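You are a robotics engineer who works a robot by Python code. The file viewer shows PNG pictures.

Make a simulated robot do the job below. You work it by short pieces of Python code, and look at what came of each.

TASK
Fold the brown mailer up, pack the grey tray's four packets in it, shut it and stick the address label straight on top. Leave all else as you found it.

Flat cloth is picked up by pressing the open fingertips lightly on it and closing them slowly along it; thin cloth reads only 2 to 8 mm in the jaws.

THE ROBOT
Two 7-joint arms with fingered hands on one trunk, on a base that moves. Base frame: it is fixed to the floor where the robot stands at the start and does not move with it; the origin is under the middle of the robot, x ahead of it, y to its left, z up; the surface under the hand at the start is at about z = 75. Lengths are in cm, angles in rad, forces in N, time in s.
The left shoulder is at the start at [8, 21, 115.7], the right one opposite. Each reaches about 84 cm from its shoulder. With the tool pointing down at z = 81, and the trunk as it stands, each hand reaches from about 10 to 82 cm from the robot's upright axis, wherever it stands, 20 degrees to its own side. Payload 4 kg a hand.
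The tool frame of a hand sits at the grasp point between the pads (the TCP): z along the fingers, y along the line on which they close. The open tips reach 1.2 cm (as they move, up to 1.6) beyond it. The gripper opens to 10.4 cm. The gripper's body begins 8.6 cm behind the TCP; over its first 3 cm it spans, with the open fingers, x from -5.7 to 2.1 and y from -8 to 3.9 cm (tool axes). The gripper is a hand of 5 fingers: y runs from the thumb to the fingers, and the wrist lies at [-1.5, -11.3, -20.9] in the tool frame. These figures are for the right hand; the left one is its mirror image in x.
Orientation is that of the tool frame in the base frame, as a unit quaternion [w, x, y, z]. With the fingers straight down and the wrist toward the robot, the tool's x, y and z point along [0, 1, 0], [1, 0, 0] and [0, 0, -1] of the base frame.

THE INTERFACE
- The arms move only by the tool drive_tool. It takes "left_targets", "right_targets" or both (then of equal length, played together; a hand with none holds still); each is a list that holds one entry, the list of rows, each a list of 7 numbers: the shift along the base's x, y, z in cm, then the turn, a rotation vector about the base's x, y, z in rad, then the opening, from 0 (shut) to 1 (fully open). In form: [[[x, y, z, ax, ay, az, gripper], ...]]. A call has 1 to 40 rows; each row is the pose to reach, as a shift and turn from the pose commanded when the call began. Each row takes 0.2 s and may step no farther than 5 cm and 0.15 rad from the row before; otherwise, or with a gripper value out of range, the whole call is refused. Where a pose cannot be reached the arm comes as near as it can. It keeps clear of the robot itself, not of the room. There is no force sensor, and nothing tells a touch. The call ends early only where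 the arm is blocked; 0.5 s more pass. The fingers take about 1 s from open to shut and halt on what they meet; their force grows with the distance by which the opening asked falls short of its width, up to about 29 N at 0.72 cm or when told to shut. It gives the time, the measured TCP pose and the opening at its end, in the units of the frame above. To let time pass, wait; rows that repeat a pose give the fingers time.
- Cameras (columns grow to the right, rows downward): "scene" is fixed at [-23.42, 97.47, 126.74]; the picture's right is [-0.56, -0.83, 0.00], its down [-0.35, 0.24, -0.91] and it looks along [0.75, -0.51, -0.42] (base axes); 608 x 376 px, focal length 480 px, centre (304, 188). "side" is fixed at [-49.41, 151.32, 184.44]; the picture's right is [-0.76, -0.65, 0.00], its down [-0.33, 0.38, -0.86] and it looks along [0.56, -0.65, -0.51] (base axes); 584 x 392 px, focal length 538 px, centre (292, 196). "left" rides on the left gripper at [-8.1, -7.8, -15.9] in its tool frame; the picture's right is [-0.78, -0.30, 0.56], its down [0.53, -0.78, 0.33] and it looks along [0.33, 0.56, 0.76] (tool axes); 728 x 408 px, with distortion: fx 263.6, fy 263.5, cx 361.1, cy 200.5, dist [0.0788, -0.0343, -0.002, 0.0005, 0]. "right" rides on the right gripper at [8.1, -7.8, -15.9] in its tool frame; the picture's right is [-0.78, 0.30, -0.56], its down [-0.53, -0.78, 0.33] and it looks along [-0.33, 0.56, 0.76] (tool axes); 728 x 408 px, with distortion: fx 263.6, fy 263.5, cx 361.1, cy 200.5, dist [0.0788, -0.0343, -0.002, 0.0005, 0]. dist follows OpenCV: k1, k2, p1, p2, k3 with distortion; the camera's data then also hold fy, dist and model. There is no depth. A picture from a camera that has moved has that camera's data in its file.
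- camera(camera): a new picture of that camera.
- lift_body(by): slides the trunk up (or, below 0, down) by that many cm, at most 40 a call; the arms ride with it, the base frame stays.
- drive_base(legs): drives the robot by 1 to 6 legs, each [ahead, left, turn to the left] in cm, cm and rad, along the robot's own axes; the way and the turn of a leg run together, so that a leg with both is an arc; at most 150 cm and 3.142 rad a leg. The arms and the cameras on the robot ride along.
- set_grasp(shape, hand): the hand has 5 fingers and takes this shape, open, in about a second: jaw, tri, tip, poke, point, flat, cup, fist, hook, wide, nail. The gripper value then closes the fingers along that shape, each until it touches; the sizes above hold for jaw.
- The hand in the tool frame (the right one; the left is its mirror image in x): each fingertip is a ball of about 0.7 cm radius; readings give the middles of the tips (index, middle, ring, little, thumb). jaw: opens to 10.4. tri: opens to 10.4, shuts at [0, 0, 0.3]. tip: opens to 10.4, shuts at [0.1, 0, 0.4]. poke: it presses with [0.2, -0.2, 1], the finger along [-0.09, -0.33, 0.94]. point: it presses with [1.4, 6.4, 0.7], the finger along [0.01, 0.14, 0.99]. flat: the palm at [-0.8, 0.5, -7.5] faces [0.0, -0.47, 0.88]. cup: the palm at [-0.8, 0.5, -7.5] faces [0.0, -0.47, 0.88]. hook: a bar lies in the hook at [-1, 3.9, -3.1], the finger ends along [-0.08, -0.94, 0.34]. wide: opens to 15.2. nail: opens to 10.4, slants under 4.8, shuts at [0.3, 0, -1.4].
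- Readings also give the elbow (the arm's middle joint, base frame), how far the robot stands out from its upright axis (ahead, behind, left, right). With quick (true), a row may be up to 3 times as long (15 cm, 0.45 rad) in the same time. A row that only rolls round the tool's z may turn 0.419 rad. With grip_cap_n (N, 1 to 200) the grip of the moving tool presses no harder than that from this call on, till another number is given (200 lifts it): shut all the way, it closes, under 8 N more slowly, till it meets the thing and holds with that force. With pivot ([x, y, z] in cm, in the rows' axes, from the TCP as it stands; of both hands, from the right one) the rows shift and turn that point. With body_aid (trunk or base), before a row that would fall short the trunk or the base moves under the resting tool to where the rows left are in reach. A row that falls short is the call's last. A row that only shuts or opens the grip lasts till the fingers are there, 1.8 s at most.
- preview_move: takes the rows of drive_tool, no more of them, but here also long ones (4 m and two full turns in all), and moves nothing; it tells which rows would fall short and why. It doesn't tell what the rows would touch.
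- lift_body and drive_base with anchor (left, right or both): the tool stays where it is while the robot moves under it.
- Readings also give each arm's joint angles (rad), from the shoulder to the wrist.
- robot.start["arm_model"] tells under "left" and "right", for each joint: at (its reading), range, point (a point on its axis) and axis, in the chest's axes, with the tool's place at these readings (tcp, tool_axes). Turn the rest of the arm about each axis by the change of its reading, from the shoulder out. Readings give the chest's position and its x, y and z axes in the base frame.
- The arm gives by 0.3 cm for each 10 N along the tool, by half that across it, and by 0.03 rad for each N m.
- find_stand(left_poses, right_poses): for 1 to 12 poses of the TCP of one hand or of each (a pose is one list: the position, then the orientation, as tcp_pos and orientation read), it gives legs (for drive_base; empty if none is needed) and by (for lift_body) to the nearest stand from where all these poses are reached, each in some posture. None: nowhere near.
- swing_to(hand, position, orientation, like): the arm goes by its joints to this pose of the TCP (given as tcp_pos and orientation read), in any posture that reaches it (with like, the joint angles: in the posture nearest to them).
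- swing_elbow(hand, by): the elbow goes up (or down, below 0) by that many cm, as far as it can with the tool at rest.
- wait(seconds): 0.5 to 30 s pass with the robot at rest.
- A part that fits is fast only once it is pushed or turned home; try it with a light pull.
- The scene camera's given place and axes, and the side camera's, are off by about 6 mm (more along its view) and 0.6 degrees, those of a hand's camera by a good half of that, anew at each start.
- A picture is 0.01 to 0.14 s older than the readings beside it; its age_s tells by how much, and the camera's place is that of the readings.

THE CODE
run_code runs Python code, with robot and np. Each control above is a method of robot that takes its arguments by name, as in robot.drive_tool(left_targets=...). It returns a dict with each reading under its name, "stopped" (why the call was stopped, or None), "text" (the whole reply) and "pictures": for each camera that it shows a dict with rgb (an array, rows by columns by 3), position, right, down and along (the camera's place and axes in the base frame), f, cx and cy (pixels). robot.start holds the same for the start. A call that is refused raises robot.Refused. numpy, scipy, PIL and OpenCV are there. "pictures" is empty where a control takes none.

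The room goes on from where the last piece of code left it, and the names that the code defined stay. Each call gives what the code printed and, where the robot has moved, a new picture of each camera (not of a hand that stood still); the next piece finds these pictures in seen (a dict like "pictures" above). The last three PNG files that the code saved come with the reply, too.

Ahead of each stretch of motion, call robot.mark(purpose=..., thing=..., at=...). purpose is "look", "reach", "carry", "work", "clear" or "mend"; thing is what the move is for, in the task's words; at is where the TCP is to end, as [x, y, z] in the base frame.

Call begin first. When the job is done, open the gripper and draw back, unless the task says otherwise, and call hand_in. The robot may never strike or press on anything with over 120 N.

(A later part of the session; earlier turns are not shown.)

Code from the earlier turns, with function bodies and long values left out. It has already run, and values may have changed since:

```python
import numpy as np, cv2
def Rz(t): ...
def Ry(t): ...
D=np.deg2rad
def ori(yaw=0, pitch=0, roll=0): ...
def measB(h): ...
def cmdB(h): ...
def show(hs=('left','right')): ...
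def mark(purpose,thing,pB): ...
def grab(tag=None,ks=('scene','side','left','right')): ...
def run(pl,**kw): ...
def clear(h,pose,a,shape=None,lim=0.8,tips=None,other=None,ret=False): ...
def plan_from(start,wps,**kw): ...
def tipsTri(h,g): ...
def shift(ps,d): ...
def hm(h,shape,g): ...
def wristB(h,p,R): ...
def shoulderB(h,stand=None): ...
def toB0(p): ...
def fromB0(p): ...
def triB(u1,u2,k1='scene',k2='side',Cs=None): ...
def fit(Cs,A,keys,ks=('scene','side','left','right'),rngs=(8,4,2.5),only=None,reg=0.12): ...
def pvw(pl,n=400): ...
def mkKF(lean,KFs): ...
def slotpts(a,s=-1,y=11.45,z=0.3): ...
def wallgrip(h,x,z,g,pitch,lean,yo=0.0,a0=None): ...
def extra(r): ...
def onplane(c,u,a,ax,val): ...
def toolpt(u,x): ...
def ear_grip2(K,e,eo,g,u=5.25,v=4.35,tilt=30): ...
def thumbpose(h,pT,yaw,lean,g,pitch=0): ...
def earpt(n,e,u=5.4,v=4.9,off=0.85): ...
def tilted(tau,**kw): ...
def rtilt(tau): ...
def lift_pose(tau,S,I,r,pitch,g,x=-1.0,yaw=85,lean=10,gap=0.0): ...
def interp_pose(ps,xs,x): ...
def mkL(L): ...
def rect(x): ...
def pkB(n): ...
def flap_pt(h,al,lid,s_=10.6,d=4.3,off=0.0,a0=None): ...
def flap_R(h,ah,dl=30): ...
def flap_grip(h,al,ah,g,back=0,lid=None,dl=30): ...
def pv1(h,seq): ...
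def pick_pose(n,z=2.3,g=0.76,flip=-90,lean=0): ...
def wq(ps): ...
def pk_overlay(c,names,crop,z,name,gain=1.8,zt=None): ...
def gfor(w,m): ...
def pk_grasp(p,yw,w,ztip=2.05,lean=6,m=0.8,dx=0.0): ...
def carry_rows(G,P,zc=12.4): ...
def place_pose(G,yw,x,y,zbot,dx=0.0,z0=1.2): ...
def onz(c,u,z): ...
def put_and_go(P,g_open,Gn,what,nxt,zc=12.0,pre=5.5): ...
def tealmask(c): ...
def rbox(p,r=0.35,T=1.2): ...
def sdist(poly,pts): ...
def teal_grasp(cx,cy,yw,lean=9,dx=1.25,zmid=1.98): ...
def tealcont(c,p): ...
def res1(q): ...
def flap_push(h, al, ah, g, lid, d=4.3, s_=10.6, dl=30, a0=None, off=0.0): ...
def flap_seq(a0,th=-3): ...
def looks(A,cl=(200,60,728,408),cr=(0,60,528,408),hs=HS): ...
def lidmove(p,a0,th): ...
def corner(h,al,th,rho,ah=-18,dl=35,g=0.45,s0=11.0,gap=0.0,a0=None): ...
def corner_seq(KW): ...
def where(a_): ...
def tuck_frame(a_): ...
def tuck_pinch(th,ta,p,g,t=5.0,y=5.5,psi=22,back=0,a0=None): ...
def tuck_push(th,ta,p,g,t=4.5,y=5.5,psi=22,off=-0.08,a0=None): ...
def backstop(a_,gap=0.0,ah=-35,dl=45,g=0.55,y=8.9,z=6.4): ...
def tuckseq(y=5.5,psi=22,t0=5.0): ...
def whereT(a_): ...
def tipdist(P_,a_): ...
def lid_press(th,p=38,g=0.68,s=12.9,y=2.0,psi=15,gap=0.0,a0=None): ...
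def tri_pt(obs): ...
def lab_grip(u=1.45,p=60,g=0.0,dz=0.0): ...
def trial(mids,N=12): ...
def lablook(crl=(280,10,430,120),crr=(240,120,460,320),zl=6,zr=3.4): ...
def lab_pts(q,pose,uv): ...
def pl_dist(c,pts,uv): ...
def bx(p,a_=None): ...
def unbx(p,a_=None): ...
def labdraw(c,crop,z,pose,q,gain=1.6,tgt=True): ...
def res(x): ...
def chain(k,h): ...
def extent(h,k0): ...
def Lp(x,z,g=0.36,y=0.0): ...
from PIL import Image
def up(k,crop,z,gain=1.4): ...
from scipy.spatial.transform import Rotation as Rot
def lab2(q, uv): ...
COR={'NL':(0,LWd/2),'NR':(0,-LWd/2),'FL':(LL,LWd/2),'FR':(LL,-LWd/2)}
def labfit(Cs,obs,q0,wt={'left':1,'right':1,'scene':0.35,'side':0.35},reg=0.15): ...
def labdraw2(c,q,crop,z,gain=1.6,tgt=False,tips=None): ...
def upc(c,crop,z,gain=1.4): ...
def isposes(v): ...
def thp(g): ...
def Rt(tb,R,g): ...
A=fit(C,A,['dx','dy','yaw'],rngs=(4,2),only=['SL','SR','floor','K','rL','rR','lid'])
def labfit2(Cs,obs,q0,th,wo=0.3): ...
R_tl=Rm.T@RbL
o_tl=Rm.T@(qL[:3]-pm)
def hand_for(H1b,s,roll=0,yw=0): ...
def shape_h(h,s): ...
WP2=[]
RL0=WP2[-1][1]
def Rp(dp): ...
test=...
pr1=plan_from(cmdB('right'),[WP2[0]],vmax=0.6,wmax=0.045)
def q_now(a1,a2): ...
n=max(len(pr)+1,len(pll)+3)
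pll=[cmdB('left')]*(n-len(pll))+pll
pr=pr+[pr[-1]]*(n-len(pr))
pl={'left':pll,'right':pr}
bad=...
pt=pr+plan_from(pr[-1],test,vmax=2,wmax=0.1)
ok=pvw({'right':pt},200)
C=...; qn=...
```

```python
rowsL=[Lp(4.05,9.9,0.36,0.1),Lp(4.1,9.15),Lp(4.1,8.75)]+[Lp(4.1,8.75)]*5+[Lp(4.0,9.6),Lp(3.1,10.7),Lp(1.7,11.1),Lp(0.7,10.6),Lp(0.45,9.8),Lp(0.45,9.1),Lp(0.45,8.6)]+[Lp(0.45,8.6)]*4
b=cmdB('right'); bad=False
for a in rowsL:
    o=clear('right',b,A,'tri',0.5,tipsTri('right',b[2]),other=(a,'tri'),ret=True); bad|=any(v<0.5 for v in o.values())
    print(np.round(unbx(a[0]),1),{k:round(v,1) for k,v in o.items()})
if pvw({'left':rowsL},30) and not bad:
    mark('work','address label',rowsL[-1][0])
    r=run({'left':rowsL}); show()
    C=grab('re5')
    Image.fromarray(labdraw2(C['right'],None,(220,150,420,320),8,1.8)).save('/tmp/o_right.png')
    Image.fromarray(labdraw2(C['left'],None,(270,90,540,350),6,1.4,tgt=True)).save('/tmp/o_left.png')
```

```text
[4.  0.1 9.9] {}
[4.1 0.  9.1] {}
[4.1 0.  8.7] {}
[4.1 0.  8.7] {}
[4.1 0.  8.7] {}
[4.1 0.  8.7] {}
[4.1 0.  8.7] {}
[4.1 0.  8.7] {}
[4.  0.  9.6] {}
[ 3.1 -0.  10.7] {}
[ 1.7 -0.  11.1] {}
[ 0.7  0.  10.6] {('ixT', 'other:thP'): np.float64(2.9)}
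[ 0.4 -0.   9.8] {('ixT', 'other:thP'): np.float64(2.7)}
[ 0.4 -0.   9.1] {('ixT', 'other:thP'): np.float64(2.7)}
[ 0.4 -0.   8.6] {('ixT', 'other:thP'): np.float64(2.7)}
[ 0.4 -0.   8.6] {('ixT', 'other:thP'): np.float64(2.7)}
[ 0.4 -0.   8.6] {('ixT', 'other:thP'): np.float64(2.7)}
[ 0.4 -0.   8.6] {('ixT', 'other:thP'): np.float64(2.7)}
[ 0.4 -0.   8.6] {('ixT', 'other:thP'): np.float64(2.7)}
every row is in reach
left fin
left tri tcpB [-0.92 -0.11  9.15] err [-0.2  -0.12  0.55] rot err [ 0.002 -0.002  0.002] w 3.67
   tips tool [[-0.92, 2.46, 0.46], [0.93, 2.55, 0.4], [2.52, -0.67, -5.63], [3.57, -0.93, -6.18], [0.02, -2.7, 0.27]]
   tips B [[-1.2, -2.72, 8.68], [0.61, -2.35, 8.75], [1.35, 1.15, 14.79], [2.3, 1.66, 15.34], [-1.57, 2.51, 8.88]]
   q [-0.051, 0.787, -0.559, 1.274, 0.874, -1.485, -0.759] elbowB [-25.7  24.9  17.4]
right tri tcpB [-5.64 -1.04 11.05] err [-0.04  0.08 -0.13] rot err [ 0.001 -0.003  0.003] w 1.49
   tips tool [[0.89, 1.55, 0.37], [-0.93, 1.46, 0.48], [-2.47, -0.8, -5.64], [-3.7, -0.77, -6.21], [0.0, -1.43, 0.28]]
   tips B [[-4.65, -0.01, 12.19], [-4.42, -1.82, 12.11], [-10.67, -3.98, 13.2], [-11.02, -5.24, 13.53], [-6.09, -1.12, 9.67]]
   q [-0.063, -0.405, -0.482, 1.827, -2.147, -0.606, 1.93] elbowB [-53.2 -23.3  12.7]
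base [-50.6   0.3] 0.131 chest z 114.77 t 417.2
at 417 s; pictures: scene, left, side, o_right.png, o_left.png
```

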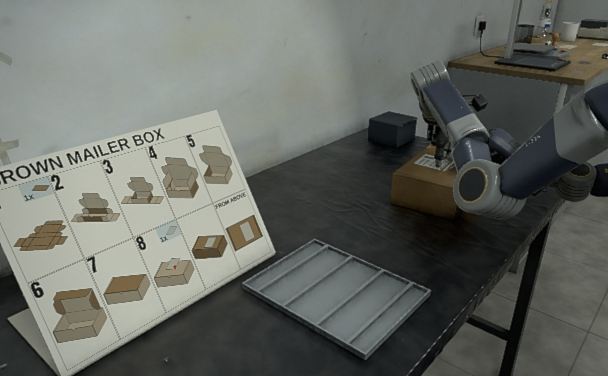

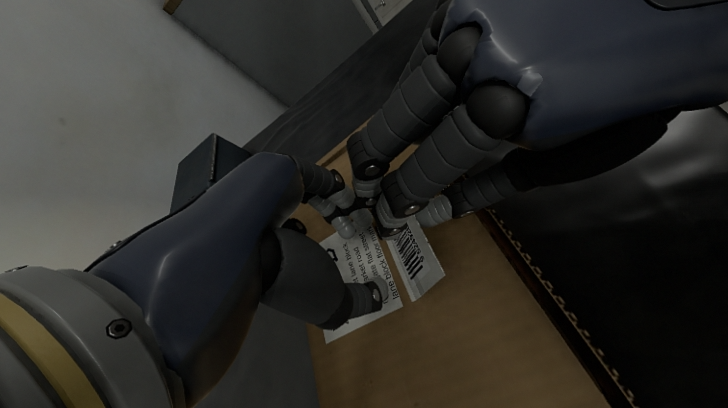

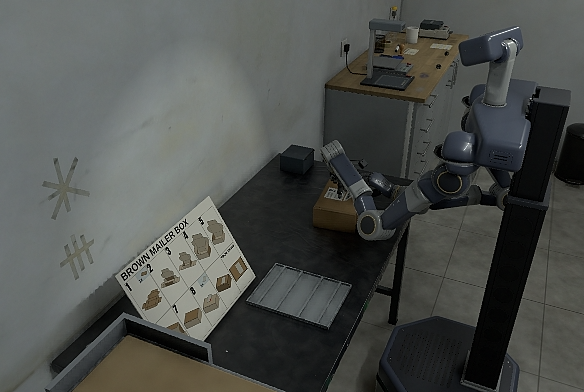

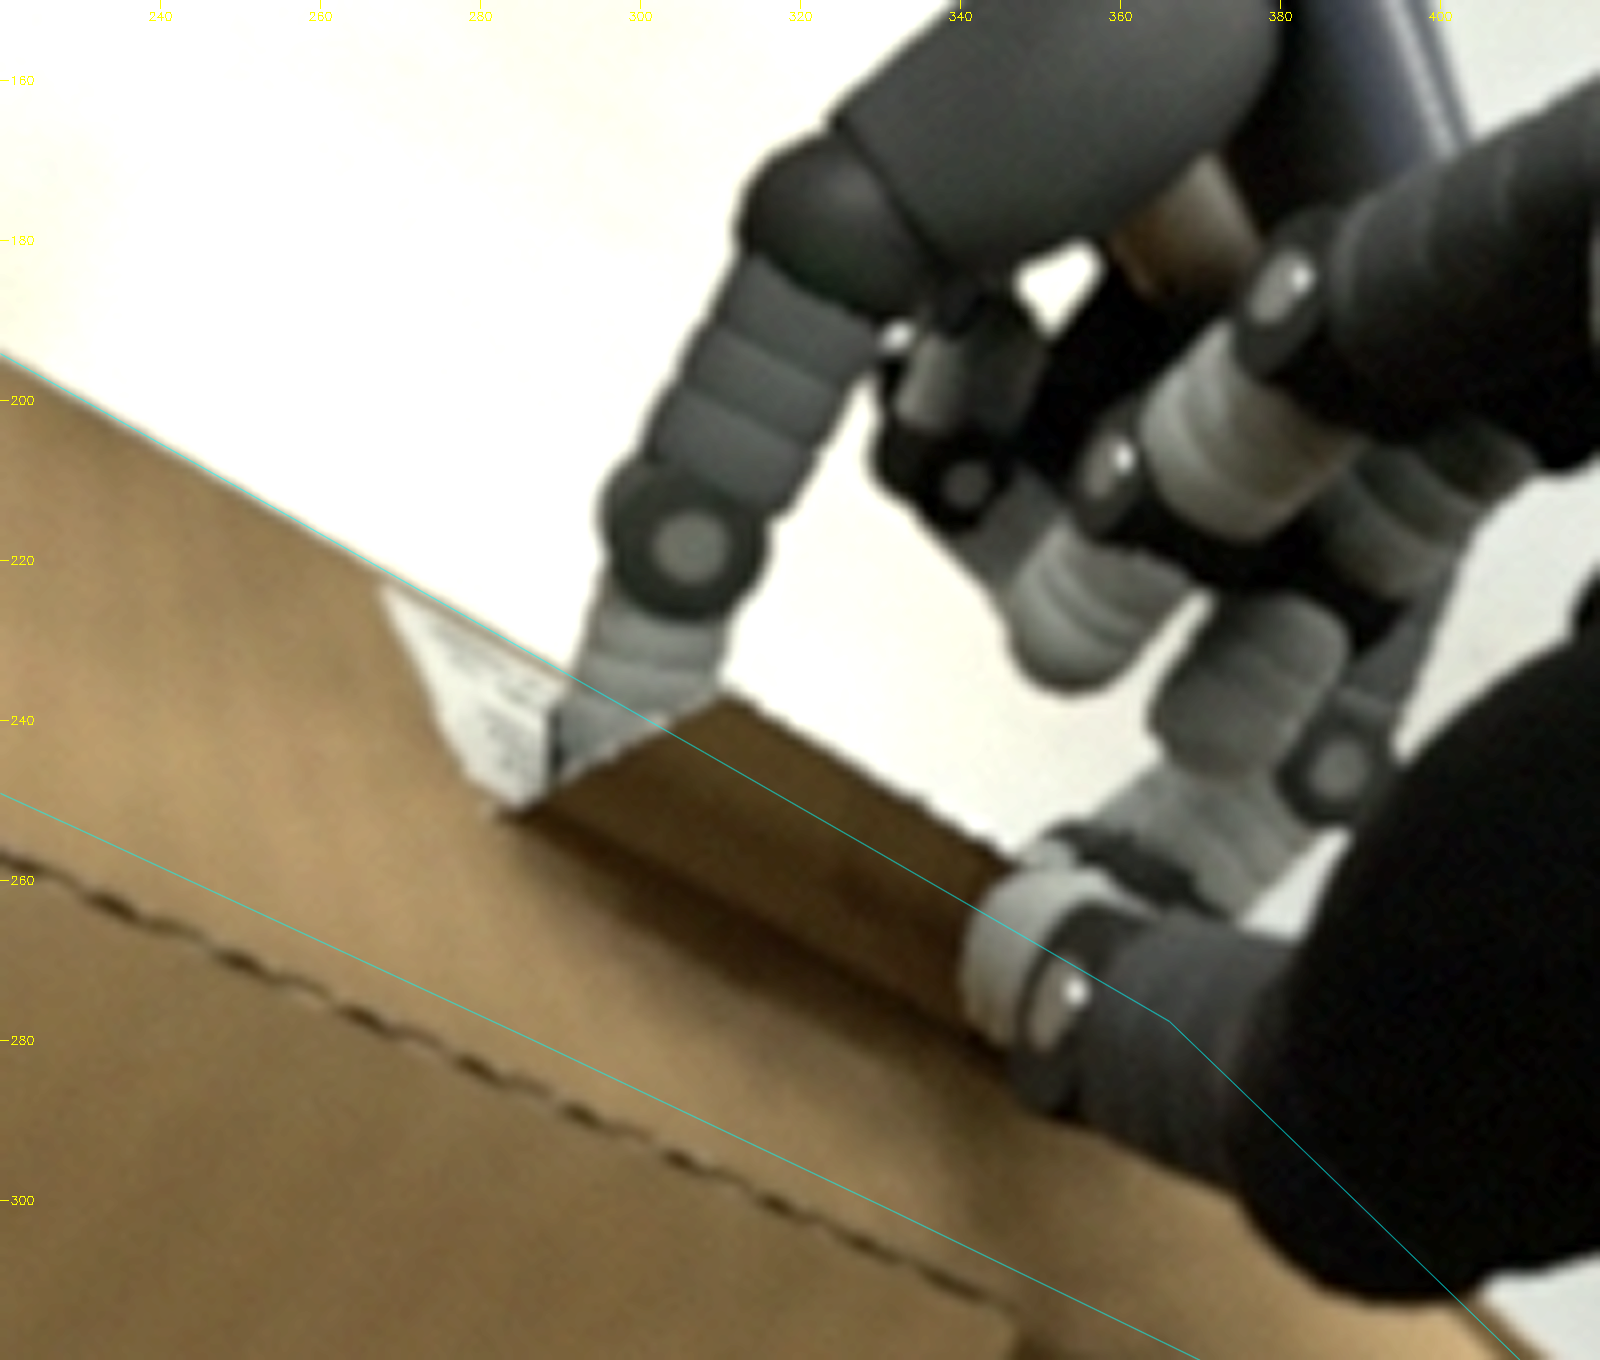

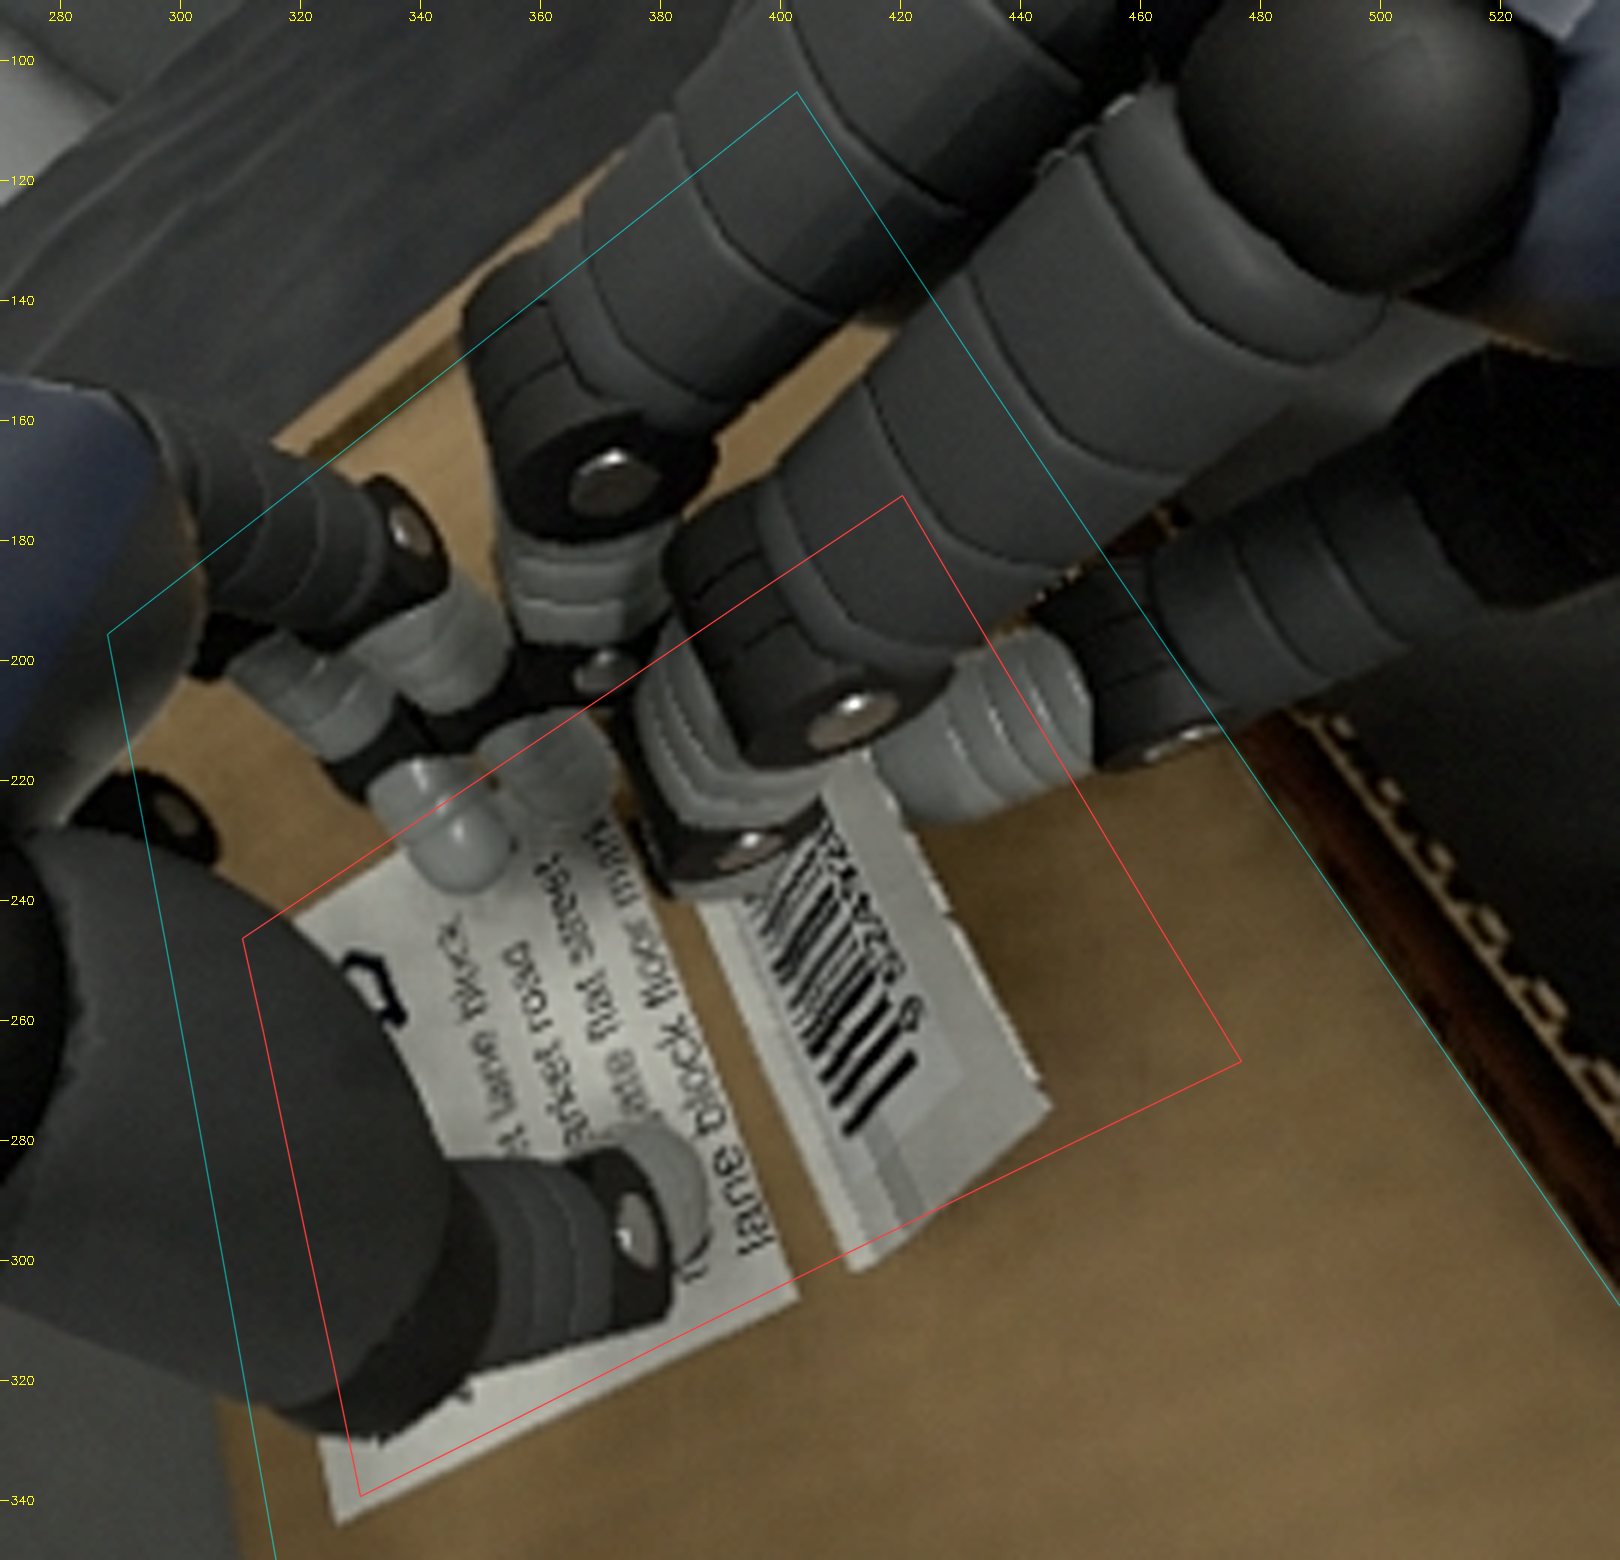

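```python
p0,R0,g0=cmdB('right'); dxb=Rz(D(A['yaw']))@np.array([1.,0,0])
rowsR=[(p0-dxb*d+[0,0,dz],R0,g0) for d,dz in((0.2,-0.03),(0.5,-0.06),(0.9,-0.08),(1.3,-0.08),(1.7,-0.05),(1.9,0))]
print(clear('right',rowsR[-1],A,'tri',1.2,tipsTri('right',0.15)))
if pvw({'right':rowsR},30):
    mark('clear','address label',rowsR[-1][0])
    r=run({'right':rowsR}); show()
    C=grab('re6')
    Image.fromarray(labdraw2(C['right'],None,(220,150,420,320),8,1.8)).save('/tmp/o_right.png')
    Image.fromarray(labdraw2(C['left'],None,(270,90,540,350),6,1.4,tgt=True)).save('/tmp/o_left.png')
```

```text
thT-lid:0.9 thT-tuck:1.0 thM-lid:1.1
every row is in reach
right fi
left tri tcpB [-0.87 -0.08  9.15] err [-0.16 -0.09  0.55] rot err [-0.002 -0.004 -0.   ] w 3.78
   tips tool [[-0.92, 2.46, 0.46], [0.77, 2.56, 0.39], [2.52, -0.67, -5.63], [3.57, -0.93, -6.18], [0.02, -2.7, 0.27]]
   tips B [[-1.16, -2.69, 8.69], [0.5, -2.37, 8.77], [1.38, 1.2, 14.79], [2.33, 1.71, 15.34], [-1.51, 2.55, 8.87]]
   q [-0.049, 0.784, -0.557, 1.276, 0.874, -1.484, -0.763] elbowB [-25.9  24.8  17.2]
right tri tcpB [-7.58 -1.46 11.23] err [-0.14  0.12  0.05] rot err [-0.001 -0.001  0.002] w 1.49
   tips tool [[0.89, 1.55, 0.37], [-0.93, 1.46, 0.48], [-2.47, -0.8, -5.64], [-3.7, -0.77, -6.21], [0.0, -1.43, 0.28]]
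   tips B [[-6.6, -0.44, 12.37], [-6.36, -2.25, 12.29], [-12.61, -4.4, 13.39], [-12.97, -5.66, 13.73], [-8.04, -1.55, 9.85]]
   q [-0.112, -0.469, -0.456, 1.861, -2.19, -0.639, 1.963] elbowB [-54.6 -24.3  13.6]
base [-50.6   0.3] 0.131 chest z 114.77 t 419.0
at 419 s; pictures: scene, right, side, o_right.png, o_left.png
```

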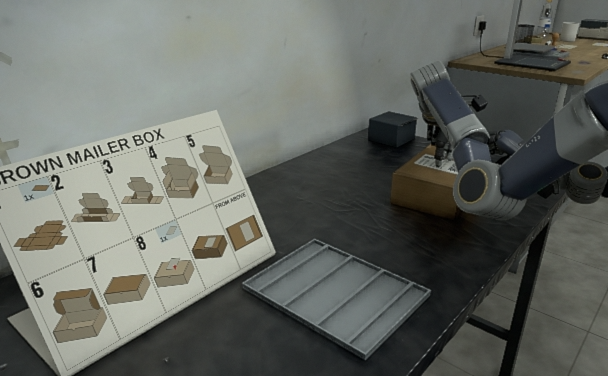

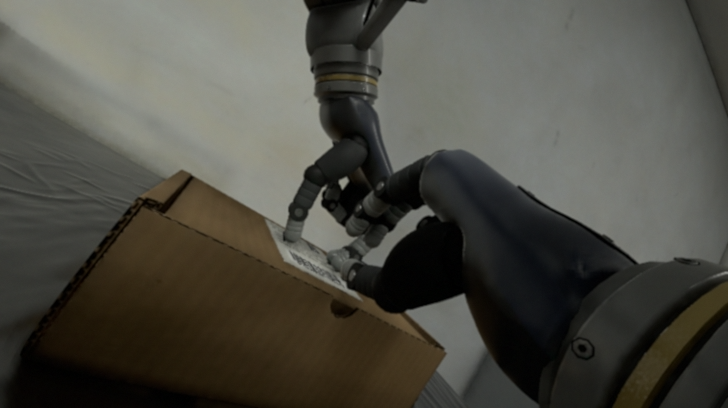

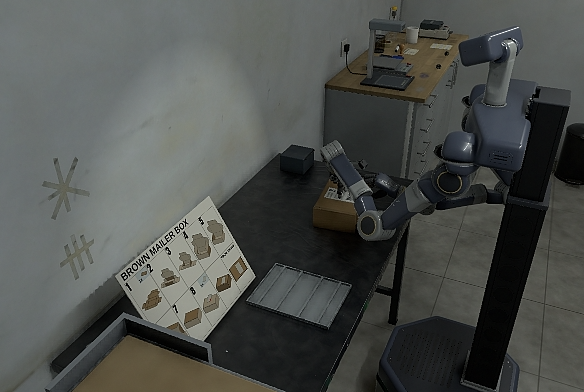

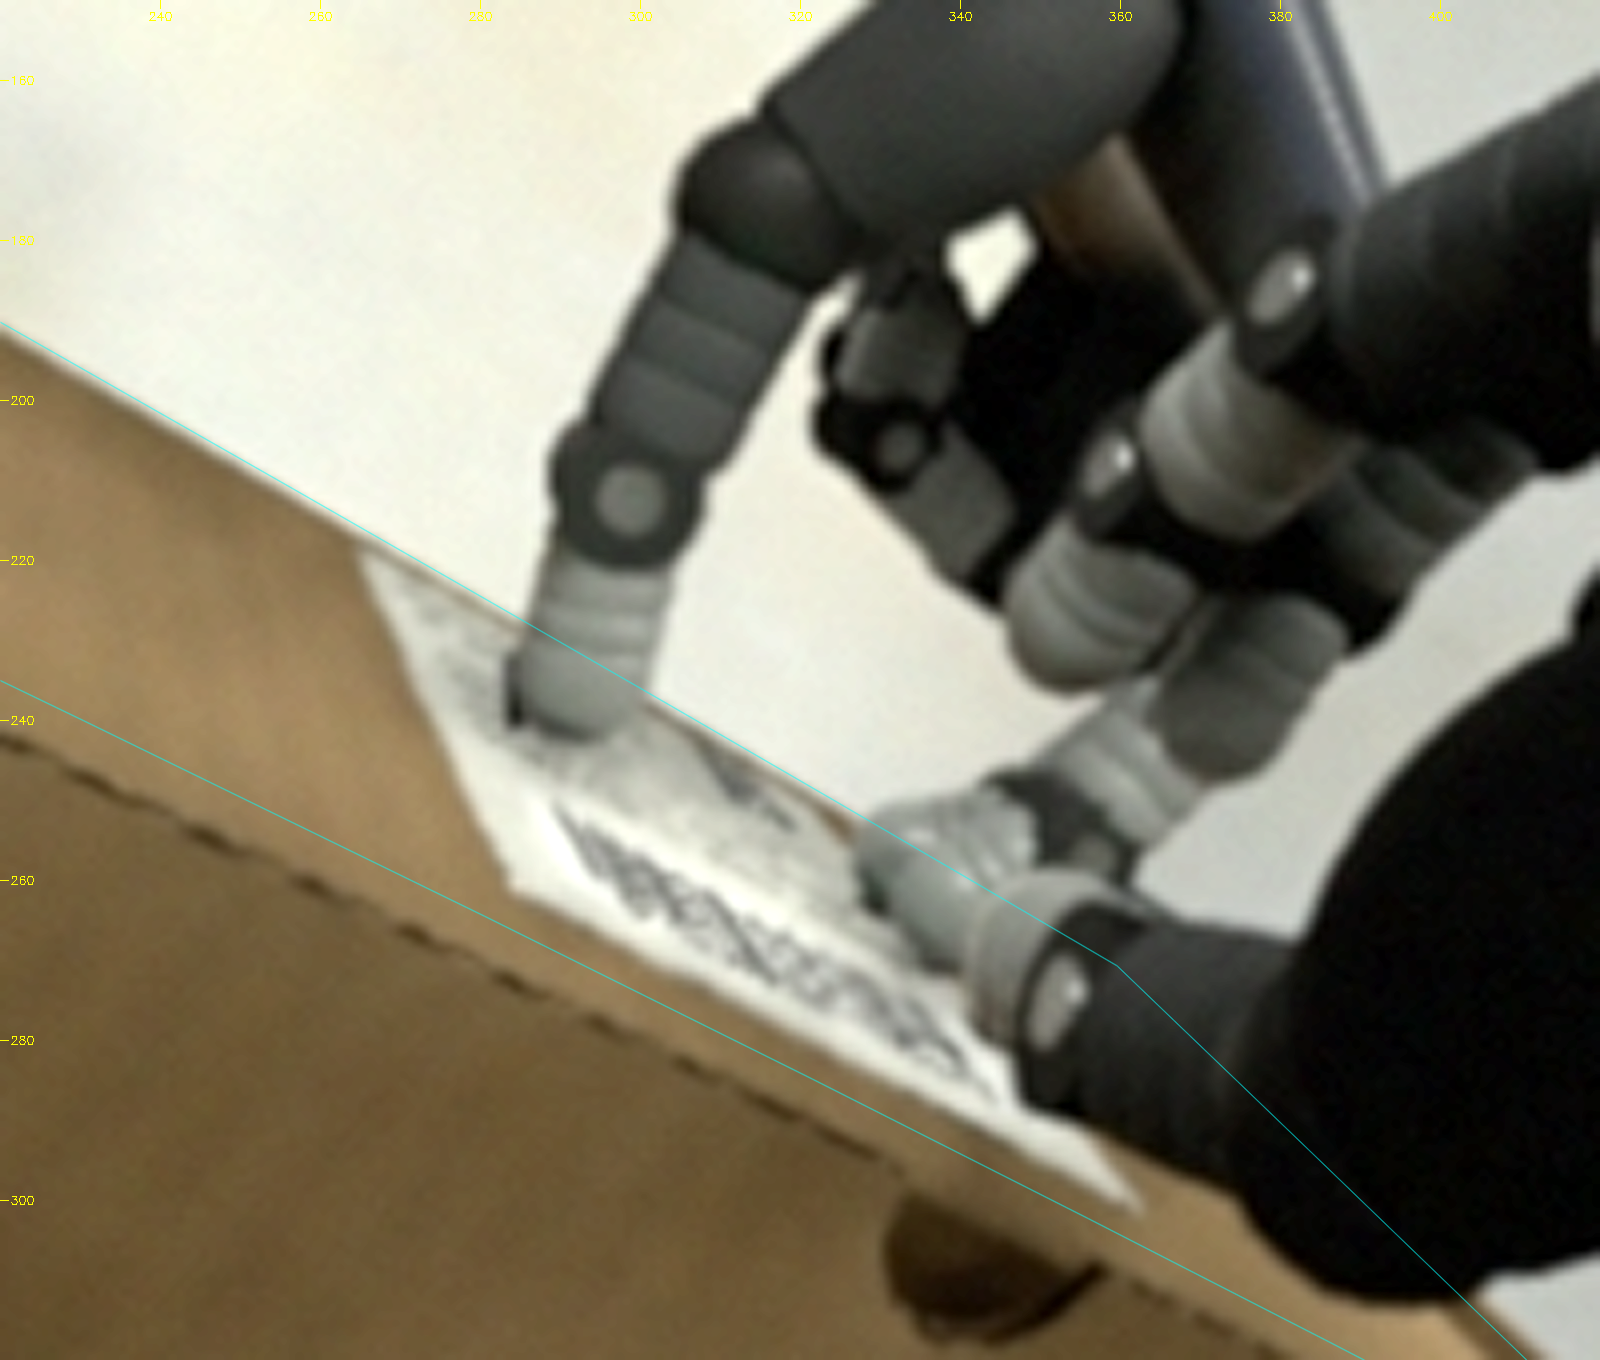

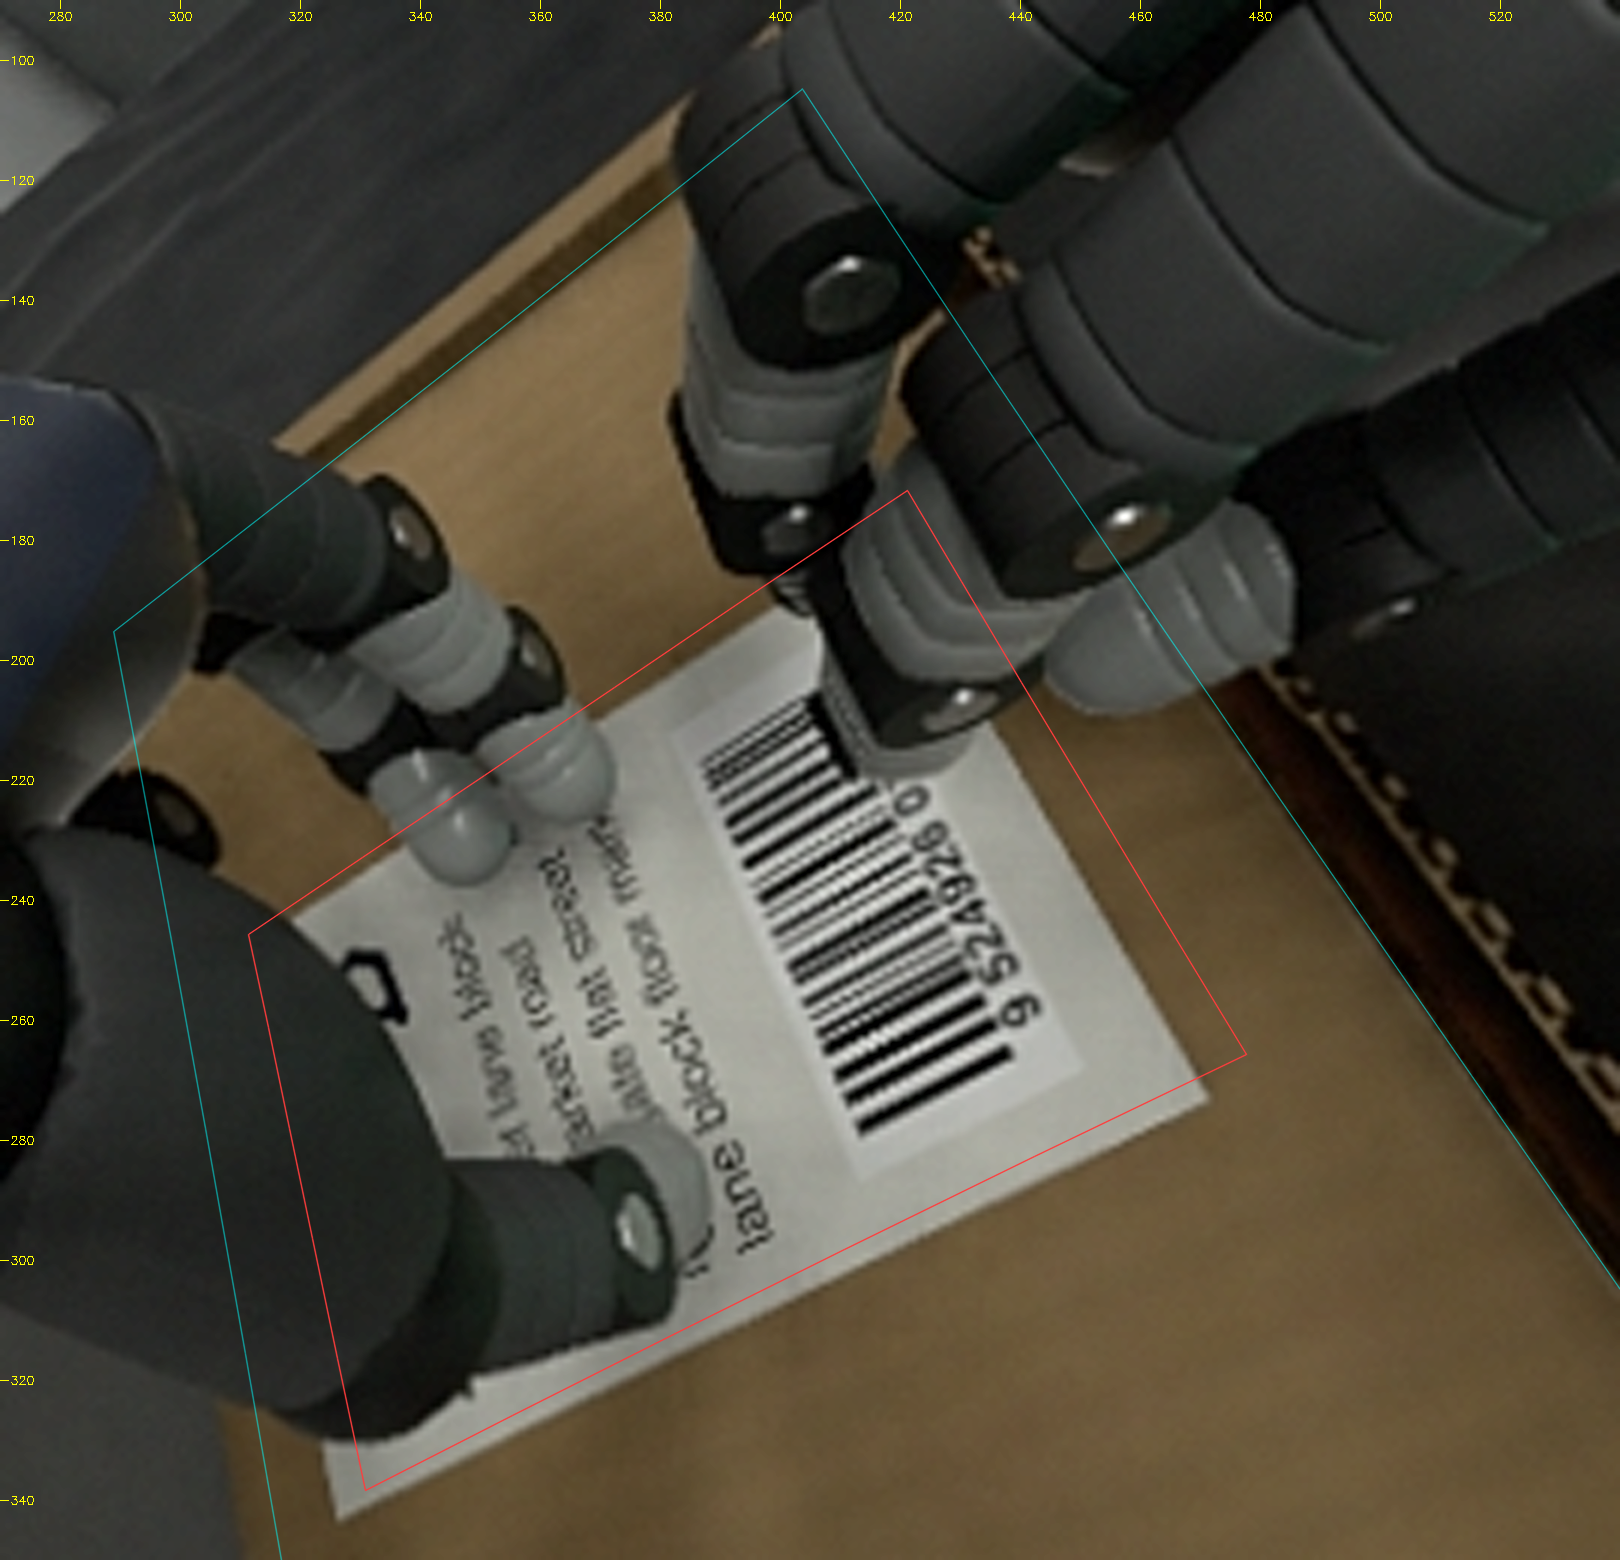

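```python
wr=[Rt([-8.8,-1.2,12.0],Rp(3),0.25),Rt([-10.0,-8.5,15.0],ori(10,52,0),0.5),(np.array([-8.5,-23,21.5]),ori(10,42,0),1.0)]
pr=plan_from(cmdB('right'),wr,vmax=3.0,wmax=0.1)
rowsL=[cmdB('left')]*2+[Lp(0.4,9.6),Lp(-0.6,10.7),Lp(-2.2,11.1),Lp(-3.3,10.6),Lp(-3.6,9.7),Lp(-3.6,9.0),Lp(-3.6,8.55)]+[Lp(-3.6,8.55)]*5
n=max(len(pr),len(rowsL)); pr=pr+[pr[-1]]*(n-len(pr)); rowsL=rowsL+[rowsL[-1]]*(n-len(rowsL))
pl={'left':rowsL,'right':pr}; bad=False
for a,b in zip(pl['left'],pl['right']):
    o=clear('right',b,A,'tri',0.6,tipsTri('right',b[2]),other=(a,'tri'),ret=True); bad|=any(v<0.6 for v in o.values())
    print(np.round(unbx(a[0]),1),np.round(unbx(b[0]+b[1]@thp(b[2])),1),np.round(wristB('right',b[0],b[1]),1),{k:round(float(v),1) for k,v in o.items()})
if pvw(pl,300) and not bad:
    mark('work','address label',rowsL[-1][0])
    r=run(pl); show()
    C=grab('re7')
    upc(C['right'],(0,60,450,408),4,1.7).save('/tmp/o_right.png')
    Image.fromarray(labdraw2(C['left'],None,(230,90,540,380),5,1.4,tgt=True)).save('/tmp/o_left.png')
```

```text
[ 0.5 -0.   8.6] [-7.7 -0.4 10.7] [-31.4  -6.1  13.4] {}
[ 0.5 -0.   8.6] [-8.7 -2.1 12.1] [-31.5  -8.2  16.1] {}
[ 0.4 -0.   9.6] [-9.2 -4.3 13.3] [-31.  -10.8  18.4] {}
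[-0.6 -0.  10.7] [-9.6 -6.7 14.4] [-30.3 -13.7  20.4] {}
[-2.2  0.  11.1] [-10.6  -9.1  14.9] [-29.9 -16.5  22.3] {}
[-3.3 -0.  10.6] [-11.9 -11.5  15.4] [-29.9 -19.2  24. ] {}
[-3.6 -0.   9.7] [-13.4 -14.   15.8] [-30.  -21.8  25.5] {}
[-3.6 -0.   9. ] [-15.  -16.4  16.2] [-30.1 -24.5  27.1] {}
[-3.6 -0.   8.5] [-16.6 -18.8  16.7] [-30.2 -27.1  28.7] {}
[-3.6 -0.   8.5] [-17.4 -20.1  16.9] [-30.3 -28.4  29.5] {}
[-3.6 -0.   8.5] [-17.4 -20.1  16.9] [-30.3 -28.4  29.5] {}
[-3.6 -0.   8.5] [-17.4 -20.1  16.9] [-30.3 -28.4  29.5] {}
[-3.6 -0.   8.5] [-17.4 -20.1  16.9] [-30.3 -28.4  29.5] {}
[-3.6 -0.   8.5] [-17.4 -20.1  16.9] [-30.3 -28.4  29.5] {}
every row is in reach
left fingertips at the last pose, as now bent (base frame): [[45.3, 4.1, 83.1], [46.9, 4.6, 83.1], [47.3, 8.3, 89.1], [48.2, 8.9, 89.7], [44.2, 9.2, 83.2]]
right fingertips at the last pose, as now bent (base frame): [[45.4, -14.2, 97.2], [45.9, -15.9, 97.2], [41.0, -19.1, 100.
left tri tcpB [-4.82 -1.12  9.04] err [-0.18 -0.13  0.49] rot err [-0.002 -0.004 -0.002] w 3.81
   tips tool [[-0.92, 2.46, 0.46], [0.84, 2.64, 0.39], [2.52, -0.67, -5.63], [3.57, -0.93, -6.18], [0.02, -2.7, 0.27]]
   tips B [[-5.11, -3.73, 8.58], [-3.36, -3.47, 8.66], [-2.56, 0.15, 14.68], [-1.61, 0.66, 15.23], [-5.46, 1.51, 8.76]]
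   q [-0.04, 0.686, -0.583, 1.44, 0.829, -1.513, -0.686] elbowB [-28.1  24.8  15.6]
right tri tcpB [ -8.51 -22.98  21.6 ] err [-0.01  0.02  0.1 ] rot err [ 0.001 -0.001  0.007] w 10.02
   tips tool [[0.91, 5.81, 0.31], [-0.92, 5.85, 0.38], [-2.47, -0.8, -5.64], [-3.7, -0.77, -6.21], [0.05, -5.96, 0.18]]
   tips B [[-4.23, -21.27, 25.26], [-3.82, -23.06, 25.24], [-12.37, -26.2, 25.25], [-12.5, -27.48, 25.69], [-12.75, -23.7, 17.47]]
   q [-0.829, -1.159, 0.981, 2.443, -0.03, -0.274, 0.92] elbowB [-57.4 -41.7  28.8]
base [-50.6   0.3] 0.131 chest z 114.76 t 423.2
at 423 s; pictures: scene, right, left, side, o_right.png, o_left.png
```

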